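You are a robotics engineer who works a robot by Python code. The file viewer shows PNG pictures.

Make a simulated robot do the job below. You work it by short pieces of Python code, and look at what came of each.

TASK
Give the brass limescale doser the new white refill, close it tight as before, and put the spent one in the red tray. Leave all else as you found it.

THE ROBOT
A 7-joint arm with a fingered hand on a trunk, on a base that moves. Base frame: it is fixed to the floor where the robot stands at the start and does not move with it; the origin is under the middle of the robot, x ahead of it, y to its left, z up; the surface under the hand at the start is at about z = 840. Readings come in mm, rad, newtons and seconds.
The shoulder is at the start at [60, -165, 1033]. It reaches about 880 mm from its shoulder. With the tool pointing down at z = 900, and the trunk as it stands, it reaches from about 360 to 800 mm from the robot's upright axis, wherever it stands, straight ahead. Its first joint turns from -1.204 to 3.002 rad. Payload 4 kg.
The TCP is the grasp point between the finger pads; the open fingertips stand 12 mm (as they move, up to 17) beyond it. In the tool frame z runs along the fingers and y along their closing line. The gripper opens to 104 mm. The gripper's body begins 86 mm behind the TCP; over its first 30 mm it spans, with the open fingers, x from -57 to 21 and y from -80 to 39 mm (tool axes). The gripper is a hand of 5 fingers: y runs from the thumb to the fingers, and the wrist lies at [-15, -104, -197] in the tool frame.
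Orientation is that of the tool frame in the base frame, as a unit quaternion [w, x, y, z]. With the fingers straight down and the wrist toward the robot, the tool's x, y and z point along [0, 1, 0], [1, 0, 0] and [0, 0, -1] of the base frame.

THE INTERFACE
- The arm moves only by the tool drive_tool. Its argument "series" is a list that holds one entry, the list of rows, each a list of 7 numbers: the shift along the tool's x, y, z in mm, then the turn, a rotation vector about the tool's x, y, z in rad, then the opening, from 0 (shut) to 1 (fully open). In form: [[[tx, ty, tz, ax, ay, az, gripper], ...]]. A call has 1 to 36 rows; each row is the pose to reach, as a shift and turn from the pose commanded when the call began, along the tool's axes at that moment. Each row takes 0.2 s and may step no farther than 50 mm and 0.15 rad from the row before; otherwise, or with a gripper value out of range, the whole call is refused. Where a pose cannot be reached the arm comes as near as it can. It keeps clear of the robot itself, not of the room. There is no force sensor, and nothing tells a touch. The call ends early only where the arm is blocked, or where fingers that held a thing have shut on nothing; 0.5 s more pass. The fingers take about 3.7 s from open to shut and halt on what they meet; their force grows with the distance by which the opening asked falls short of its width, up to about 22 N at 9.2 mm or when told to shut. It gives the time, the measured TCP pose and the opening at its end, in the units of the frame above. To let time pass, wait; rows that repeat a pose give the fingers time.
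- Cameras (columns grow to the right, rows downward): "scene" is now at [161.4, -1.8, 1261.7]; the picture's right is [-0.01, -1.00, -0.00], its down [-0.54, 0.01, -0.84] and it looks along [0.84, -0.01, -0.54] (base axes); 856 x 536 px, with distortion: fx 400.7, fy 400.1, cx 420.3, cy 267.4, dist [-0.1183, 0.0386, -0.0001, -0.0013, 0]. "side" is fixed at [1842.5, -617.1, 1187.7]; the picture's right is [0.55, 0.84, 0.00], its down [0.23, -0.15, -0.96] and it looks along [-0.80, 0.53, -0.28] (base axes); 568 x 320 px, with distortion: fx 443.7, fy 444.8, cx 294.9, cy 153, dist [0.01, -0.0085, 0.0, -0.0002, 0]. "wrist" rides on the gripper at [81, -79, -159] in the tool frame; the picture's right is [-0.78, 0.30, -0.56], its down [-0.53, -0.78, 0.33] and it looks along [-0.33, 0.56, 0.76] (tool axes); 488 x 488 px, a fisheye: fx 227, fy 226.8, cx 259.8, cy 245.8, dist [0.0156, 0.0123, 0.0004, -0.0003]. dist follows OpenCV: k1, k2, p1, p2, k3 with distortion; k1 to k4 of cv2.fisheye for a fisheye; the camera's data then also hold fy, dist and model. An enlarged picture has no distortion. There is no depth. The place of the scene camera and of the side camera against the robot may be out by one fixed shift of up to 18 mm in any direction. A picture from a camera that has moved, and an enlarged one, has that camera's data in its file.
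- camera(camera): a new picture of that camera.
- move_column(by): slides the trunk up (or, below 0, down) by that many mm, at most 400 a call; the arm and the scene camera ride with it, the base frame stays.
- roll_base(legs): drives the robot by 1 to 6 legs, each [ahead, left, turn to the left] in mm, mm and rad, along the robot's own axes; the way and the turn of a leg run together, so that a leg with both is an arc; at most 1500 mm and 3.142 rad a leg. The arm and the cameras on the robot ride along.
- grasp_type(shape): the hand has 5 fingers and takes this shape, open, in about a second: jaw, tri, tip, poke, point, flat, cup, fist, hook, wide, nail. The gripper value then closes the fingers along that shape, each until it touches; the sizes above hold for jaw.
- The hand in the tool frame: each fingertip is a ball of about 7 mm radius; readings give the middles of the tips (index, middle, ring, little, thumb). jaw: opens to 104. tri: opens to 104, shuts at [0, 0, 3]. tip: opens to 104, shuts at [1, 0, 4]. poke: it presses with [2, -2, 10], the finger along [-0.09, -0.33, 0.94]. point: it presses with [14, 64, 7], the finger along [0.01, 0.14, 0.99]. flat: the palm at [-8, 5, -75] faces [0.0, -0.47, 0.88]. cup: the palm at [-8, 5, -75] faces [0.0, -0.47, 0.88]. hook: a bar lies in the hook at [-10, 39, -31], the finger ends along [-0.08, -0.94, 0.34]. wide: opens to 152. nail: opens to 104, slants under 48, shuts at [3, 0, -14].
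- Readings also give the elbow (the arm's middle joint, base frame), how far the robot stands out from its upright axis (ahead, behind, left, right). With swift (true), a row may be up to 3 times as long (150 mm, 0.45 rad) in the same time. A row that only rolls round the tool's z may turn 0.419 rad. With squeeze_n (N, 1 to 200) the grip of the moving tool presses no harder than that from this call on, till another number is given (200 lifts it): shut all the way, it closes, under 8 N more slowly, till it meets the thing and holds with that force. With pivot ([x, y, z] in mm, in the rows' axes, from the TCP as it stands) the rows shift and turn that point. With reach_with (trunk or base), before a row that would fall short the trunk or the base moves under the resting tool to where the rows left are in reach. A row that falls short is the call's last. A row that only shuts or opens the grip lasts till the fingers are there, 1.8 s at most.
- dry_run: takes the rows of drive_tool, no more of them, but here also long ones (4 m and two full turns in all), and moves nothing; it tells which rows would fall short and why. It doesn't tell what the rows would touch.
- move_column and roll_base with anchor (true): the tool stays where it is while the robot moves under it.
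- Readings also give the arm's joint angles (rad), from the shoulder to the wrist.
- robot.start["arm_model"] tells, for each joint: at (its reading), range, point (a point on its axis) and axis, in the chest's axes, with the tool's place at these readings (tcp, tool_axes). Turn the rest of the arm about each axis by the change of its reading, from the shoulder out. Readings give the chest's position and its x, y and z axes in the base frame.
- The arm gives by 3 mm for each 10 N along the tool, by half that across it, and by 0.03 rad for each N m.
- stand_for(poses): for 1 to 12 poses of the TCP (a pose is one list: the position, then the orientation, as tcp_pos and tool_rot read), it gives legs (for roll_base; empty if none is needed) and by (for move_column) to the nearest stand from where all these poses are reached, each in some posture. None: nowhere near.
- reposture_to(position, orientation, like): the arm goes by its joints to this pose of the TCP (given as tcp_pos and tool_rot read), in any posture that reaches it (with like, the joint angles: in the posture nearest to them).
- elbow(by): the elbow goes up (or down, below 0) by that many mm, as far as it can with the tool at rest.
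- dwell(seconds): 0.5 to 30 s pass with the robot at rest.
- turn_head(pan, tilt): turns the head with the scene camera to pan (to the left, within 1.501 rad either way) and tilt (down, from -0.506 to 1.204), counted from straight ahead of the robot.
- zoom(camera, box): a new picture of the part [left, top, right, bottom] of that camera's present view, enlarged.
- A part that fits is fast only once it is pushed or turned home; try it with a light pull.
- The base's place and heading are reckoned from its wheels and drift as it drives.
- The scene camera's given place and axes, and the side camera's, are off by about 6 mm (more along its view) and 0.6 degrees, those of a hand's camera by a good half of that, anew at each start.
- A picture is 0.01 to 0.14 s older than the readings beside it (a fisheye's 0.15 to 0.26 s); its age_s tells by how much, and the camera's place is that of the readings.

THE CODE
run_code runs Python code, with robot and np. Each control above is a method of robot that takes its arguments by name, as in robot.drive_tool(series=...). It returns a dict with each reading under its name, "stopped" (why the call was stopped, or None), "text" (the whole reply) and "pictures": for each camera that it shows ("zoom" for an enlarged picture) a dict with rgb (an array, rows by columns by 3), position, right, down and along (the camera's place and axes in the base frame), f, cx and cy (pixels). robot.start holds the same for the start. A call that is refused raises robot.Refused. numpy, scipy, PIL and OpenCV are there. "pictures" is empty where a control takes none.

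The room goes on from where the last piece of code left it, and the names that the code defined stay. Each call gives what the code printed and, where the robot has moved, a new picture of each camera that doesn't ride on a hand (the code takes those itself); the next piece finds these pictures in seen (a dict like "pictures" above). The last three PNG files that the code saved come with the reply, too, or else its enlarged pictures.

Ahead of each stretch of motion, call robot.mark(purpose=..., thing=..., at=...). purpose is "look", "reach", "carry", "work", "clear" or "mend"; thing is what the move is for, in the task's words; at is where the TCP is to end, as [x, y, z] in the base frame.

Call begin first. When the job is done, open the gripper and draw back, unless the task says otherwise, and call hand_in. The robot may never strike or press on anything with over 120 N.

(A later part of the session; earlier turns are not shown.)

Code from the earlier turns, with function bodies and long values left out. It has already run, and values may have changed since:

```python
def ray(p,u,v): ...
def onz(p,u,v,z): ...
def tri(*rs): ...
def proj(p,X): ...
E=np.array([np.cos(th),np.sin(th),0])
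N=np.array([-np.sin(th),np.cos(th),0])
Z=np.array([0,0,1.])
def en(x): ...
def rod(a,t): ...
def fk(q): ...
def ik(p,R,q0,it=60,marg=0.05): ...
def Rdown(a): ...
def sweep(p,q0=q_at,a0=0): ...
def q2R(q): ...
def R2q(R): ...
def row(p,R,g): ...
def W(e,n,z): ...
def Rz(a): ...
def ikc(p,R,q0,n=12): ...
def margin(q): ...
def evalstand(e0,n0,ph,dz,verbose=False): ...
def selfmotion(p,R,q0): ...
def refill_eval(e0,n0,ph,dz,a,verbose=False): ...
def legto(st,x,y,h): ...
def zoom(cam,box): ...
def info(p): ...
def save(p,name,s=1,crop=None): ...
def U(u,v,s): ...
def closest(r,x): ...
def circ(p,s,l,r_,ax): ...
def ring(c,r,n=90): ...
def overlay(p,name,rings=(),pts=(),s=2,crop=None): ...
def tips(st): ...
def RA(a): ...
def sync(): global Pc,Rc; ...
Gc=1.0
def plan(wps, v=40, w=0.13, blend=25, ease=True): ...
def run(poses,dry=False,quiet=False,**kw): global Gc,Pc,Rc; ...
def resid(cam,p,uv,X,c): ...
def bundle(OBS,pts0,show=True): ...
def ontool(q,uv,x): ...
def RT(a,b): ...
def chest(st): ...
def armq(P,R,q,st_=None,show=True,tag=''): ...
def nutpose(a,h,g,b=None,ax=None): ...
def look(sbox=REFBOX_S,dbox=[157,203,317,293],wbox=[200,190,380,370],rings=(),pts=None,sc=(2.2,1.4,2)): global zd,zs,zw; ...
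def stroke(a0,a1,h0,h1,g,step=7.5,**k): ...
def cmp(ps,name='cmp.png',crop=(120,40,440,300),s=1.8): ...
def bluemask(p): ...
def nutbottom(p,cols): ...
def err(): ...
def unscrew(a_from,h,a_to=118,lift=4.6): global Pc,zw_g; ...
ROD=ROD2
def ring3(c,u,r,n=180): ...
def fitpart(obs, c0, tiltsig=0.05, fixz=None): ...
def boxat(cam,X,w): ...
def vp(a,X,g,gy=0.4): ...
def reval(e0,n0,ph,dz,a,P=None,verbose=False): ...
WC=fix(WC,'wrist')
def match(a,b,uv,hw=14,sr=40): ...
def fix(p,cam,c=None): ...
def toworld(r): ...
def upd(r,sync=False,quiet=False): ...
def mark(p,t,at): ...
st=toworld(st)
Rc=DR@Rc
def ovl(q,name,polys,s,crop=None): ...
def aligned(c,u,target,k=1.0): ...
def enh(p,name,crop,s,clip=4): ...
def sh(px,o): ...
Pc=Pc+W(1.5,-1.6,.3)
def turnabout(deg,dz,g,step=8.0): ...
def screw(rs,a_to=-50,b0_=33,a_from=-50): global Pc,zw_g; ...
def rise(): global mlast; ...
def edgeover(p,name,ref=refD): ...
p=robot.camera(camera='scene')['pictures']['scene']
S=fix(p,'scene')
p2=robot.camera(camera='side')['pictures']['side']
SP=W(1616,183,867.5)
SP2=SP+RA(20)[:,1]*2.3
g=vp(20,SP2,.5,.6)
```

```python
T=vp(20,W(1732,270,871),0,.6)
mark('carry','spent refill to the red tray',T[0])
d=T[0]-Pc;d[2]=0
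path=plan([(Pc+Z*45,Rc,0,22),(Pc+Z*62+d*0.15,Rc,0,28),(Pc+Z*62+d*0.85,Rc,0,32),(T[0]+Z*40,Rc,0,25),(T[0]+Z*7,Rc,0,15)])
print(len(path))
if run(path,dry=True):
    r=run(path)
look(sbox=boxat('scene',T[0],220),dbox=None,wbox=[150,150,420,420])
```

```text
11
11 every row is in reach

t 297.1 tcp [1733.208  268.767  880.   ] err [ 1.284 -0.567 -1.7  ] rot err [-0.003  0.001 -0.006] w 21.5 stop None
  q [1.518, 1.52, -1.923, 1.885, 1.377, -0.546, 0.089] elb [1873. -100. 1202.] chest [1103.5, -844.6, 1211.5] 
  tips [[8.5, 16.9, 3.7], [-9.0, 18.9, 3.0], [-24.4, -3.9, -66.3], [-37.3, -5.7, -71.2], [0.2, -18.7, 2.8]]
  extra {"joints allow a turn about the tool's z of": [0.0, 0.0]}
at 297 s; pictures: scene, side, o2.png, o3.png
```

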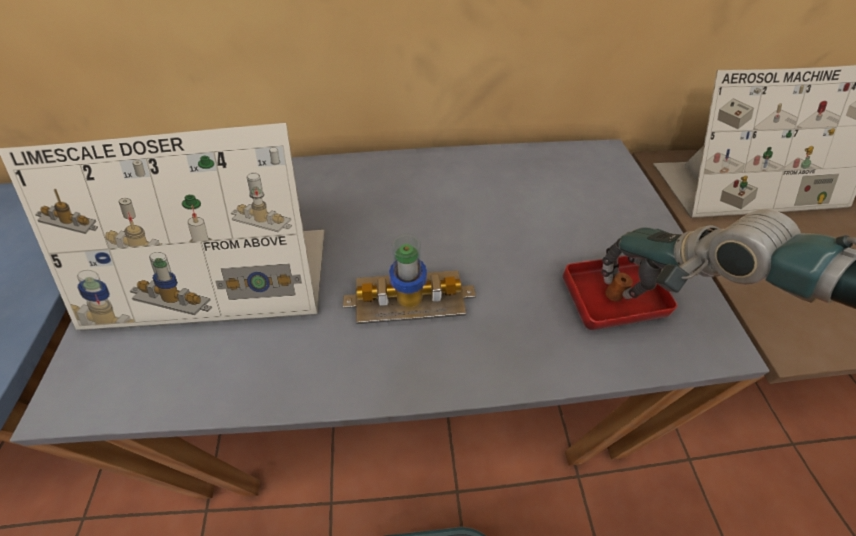

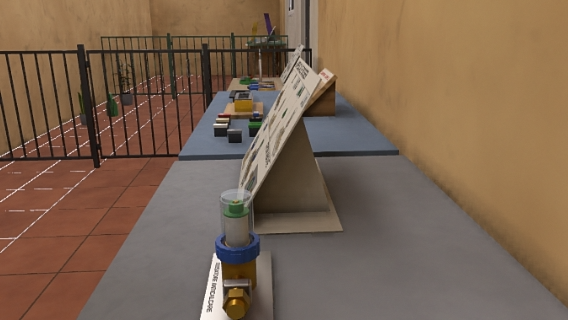

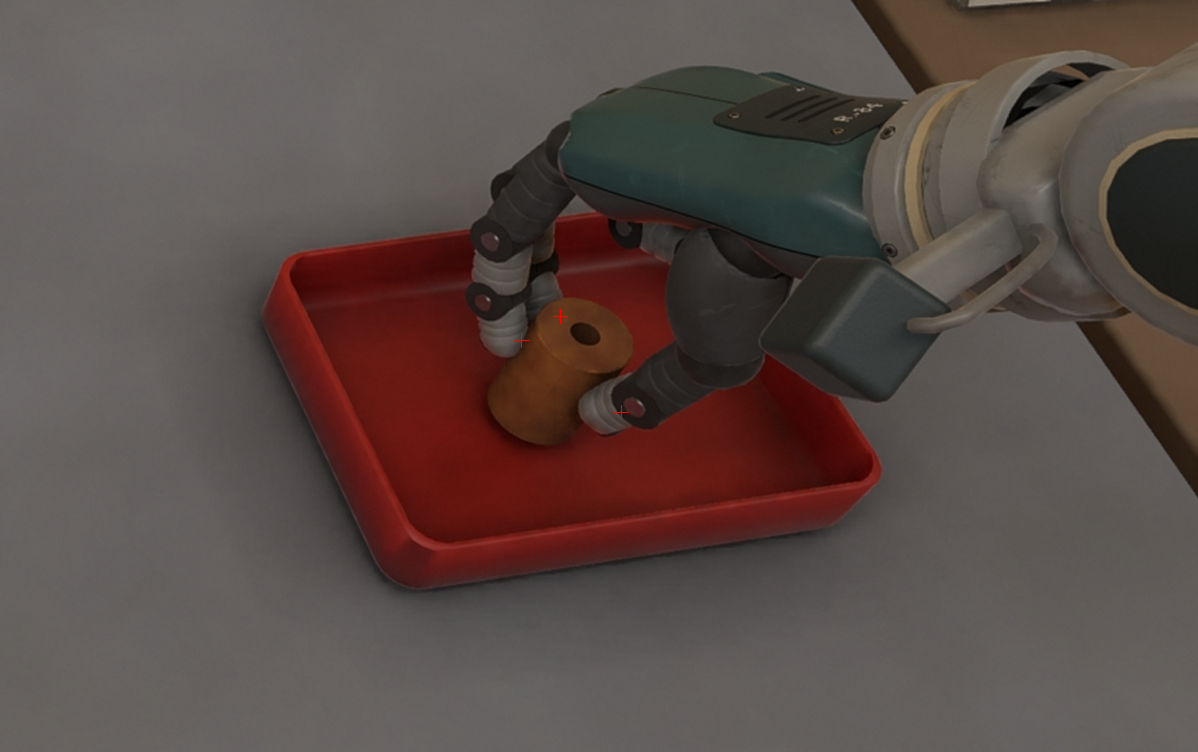

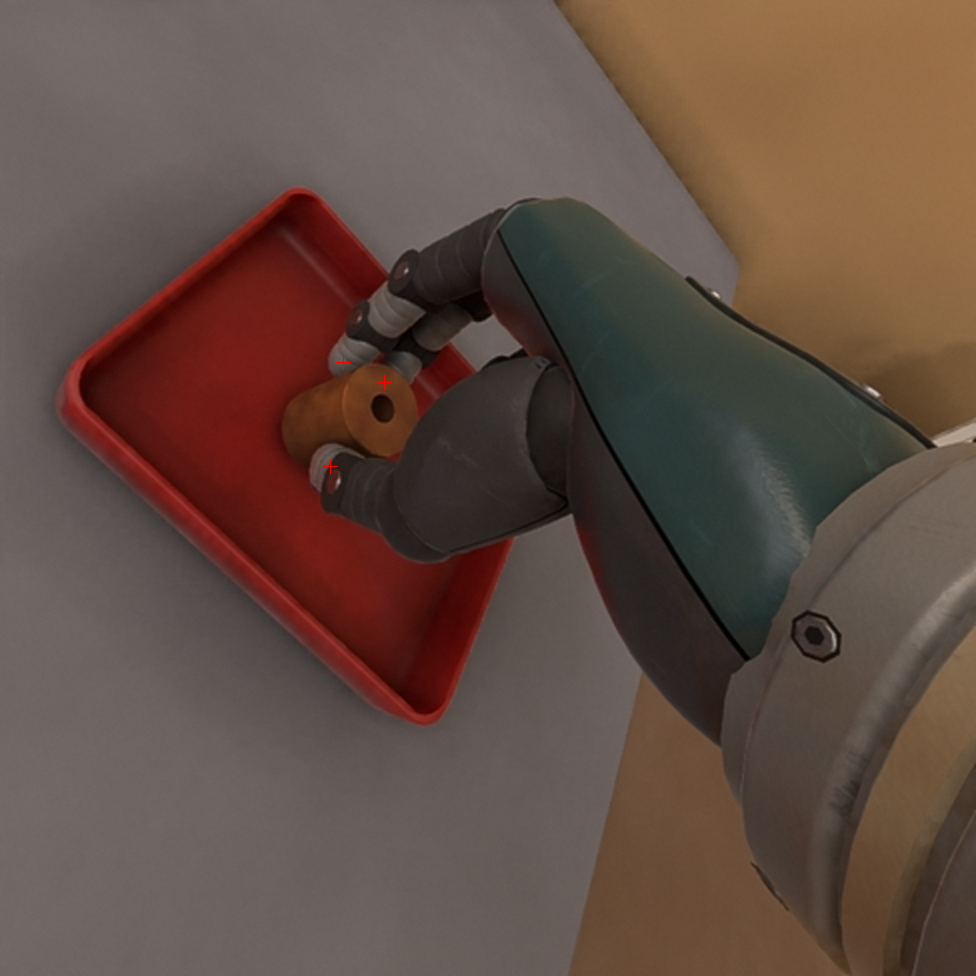

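```python
P1=Pc-Z*7.2
r=run([(Pc-Z*3.5,Rc,0),(Pc-Z*6,Rc,0),(P1,Rc,0)])
end=W(1720,235,1010)
mark('clear','spent refill',end)
r=run([(P1,Rc,0.36),(P1,Rc,0.52)])
look(sbox=boxat('scene',T[0],220),dbox=None,wbox=[150,150,420,420])
```

```text
t 298.0 tcp [1732.185  268.558  875.1  ] err [ 0.261 -0.776  0.6  ] rot err [-0.001  0.002 -0.006] w 21.5 stop None
  q [1.504, 1.513, -1.93, 1.878, 1.365, -0.525, 0.098] elb [1869.  -98. 1204.] chest [1103.3, -844.7, 1211.5] 
  tips [[8.5, 16.9, 3.7], [-9.0, 18.9, 3.0], [-24.4, -3.9, -66.3], [-37.3, -5.7, -71.2], [0.2, -18.7, 2.8]]
  extra {"joints allow a turn about the tool's z of": [0.0, 0.0]}
t 299.9 tcp [1733.661  268.556  873.8  ] err [ 1.738 -0.777 -0.7  ] rot err [-0.001  0.002 -0.006] w 53.4 stop None
  q [1.504, 1.513, -1.93, 1.876, 1.365, -0.524, 0.096] elb [1869.  -98. 1204.] chest [1103.5, -844.7, 1211.5] 
  tips [[9.1, 34.0, 3.9], [-7.9, 34.3, 4.0], [-24.0, -6.9, -55.7], [-37.4, -8.2, -61.8], [-1.0, -34.5, 3.2]]
  extra {"joints allow a turn about the tool's z of": [0.0, 0.0]}
at 300 s; pictures: scene, side, o2.png, o3.png
```

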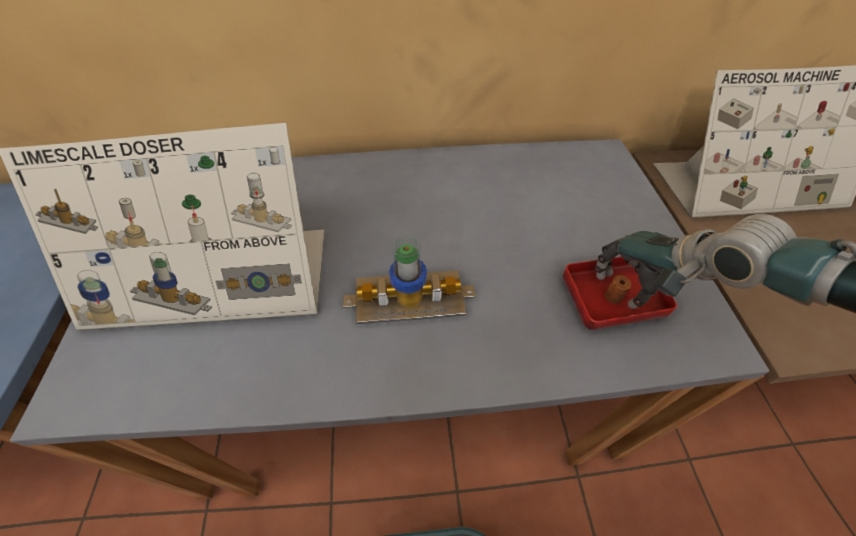

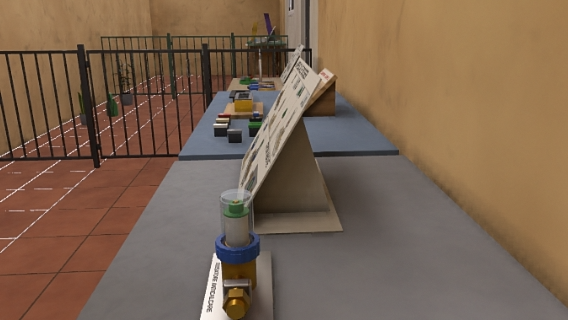

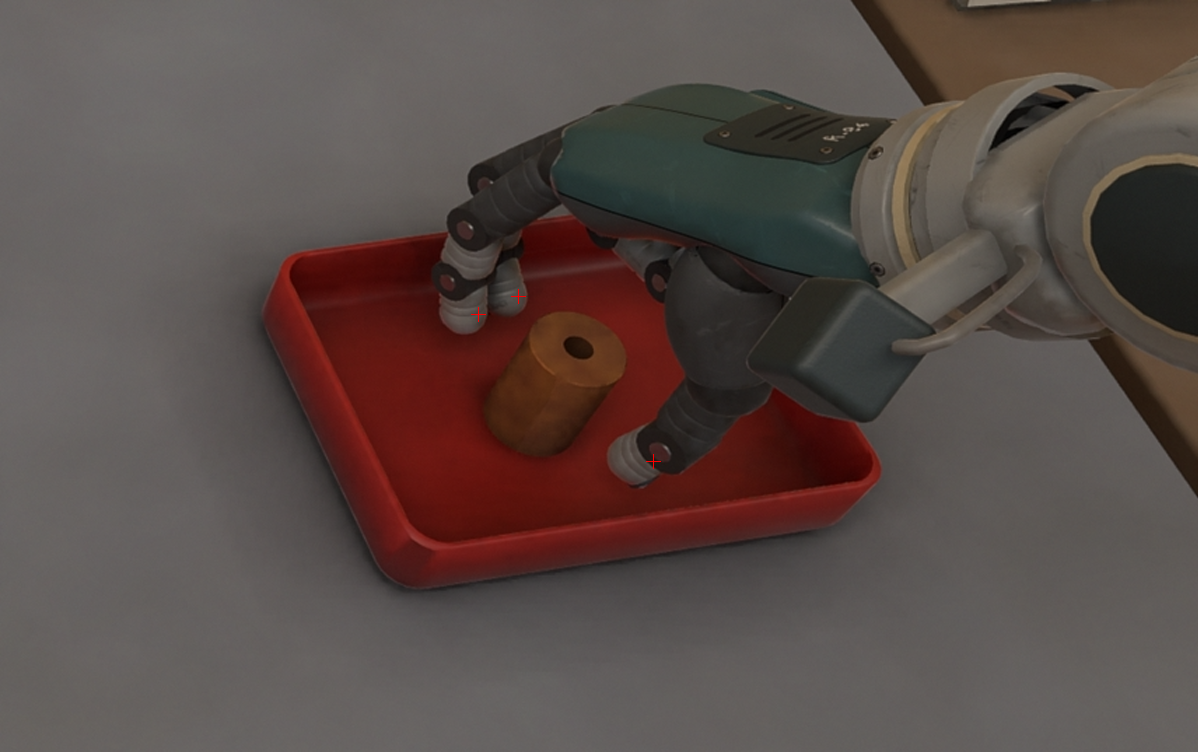

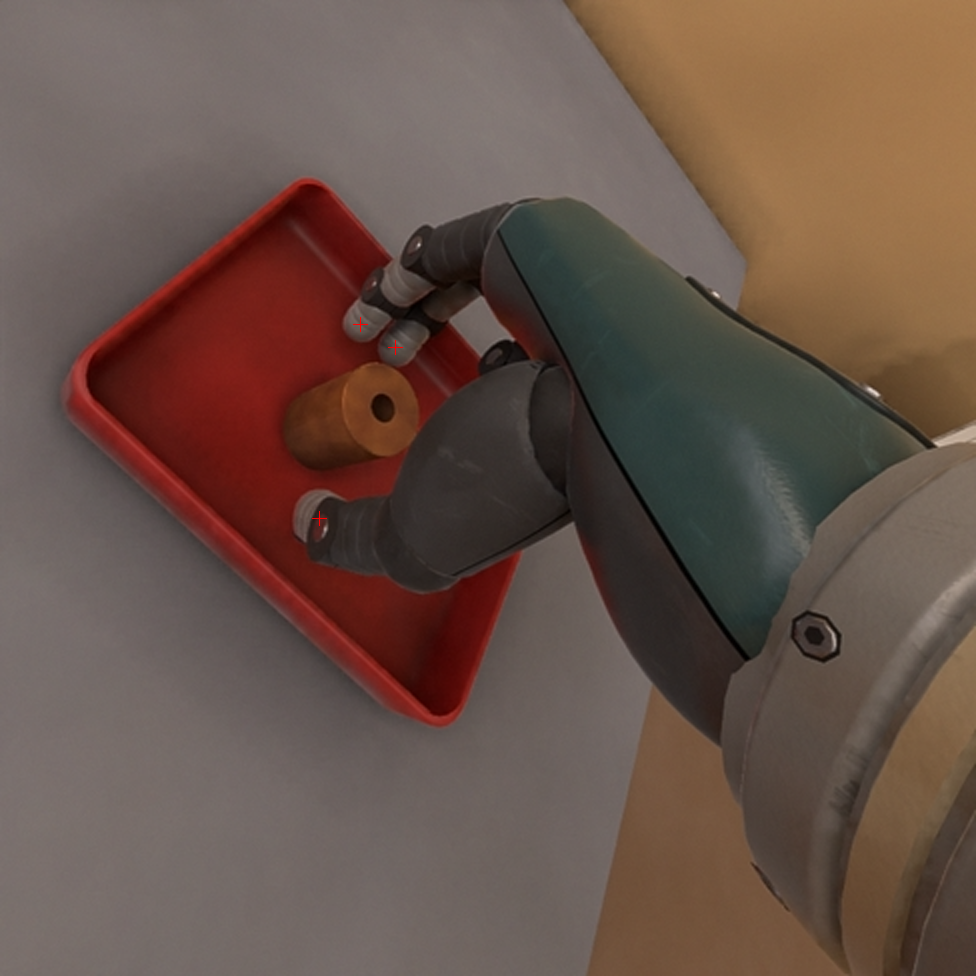

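```python
done=False
for endp,R_ in ((W(1735,235,1000),Rc),(W(1750,240,1000),RA(10)),(W(1740,260,980),Rc)):
    path=plan([(Pc+Z*45,Rc,0.52,22),(endp,R_,1.0,25)])
    if run(path,dry=True):
        mark('clear','spent refill',endp)
        r=run(path+[path[-1]],squeeze_n=200);done=True;break
print(done)
a=zoom('scene',[300,200,720,400]);save(a,'f1.png',1.4)
b=zoom('side',[157,178,317,320]);save(b,'f2.png',2)
c=zoom('scene',boxat('scene',ROD-Z*40,150));save(c,'f3.png',1.3)
```

```text
7 every row is in reach

t 301.9 tcp [1735.492  233.892  999.4  ] err [ 0.492 -1.108 -0.6  ] rot err [-0.001  0.002 -0.006] w 95.0 stop None
  q [1.644, 1.703, -1.674, 2.059, 1.532, -0.906, 0.021] elb [1875. -162. 1209.] chest [1103.3, -845.0, 1211.5] 
  tips [[9.2, 58.1, 3.1], [-9.0, 59.1, 4.2], [-24.0, -6.9, -55.7], [-37.4, -8.2, -61.8], [-0.2, -59.5, 1.4]]
  extra {"joints allow a turn about the tool's z of": [2.618, -3.142]}
True
at 304 s; pictures: scene, side, f1.png, f2.png, f3.png
```

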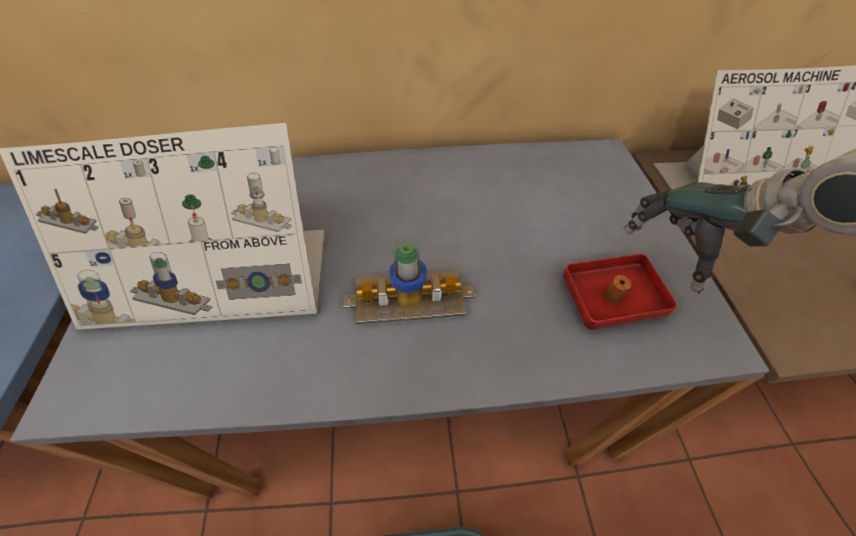

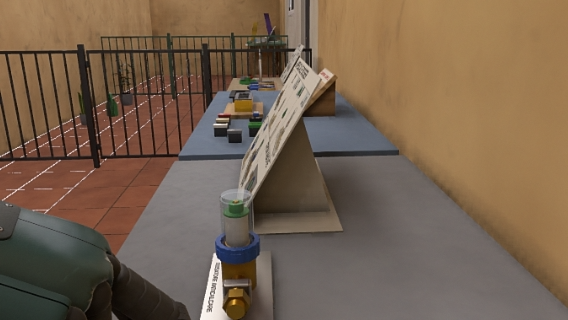

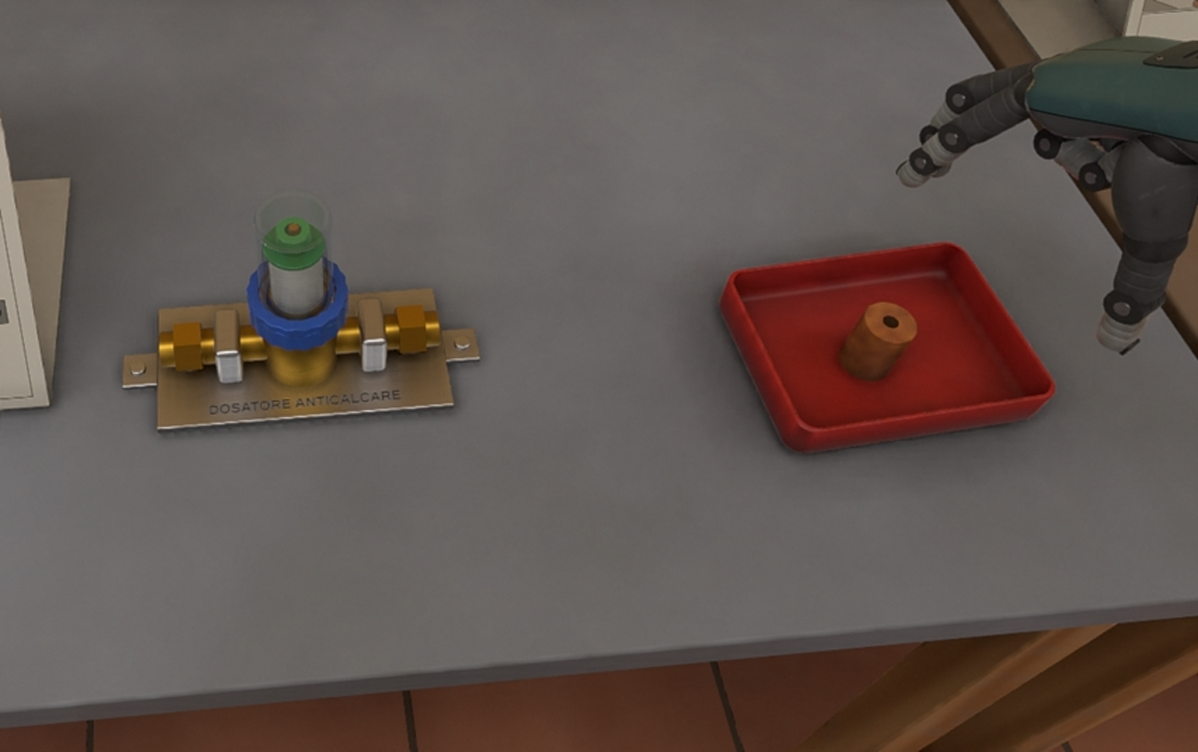

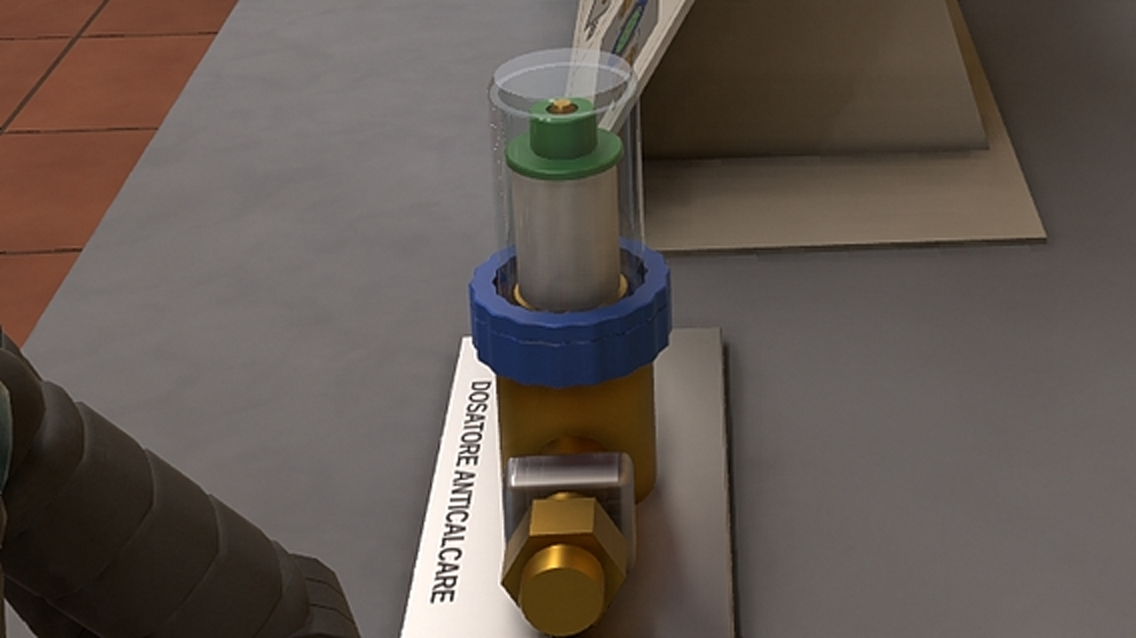

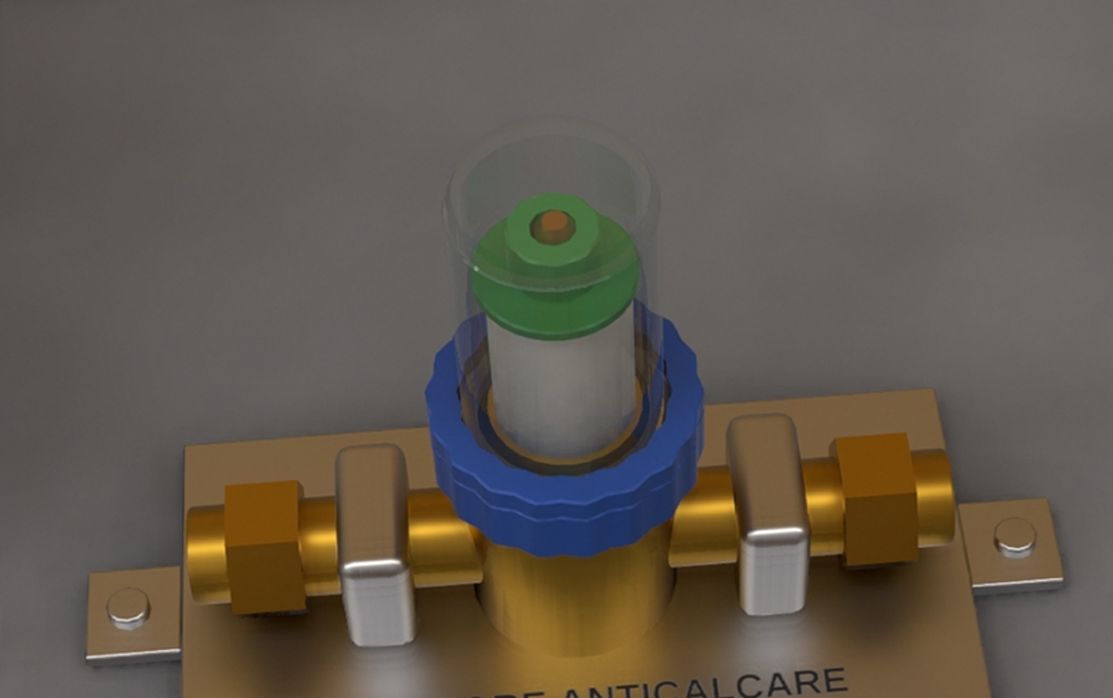

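Request:
hand_in()

```text
Handed in.
```

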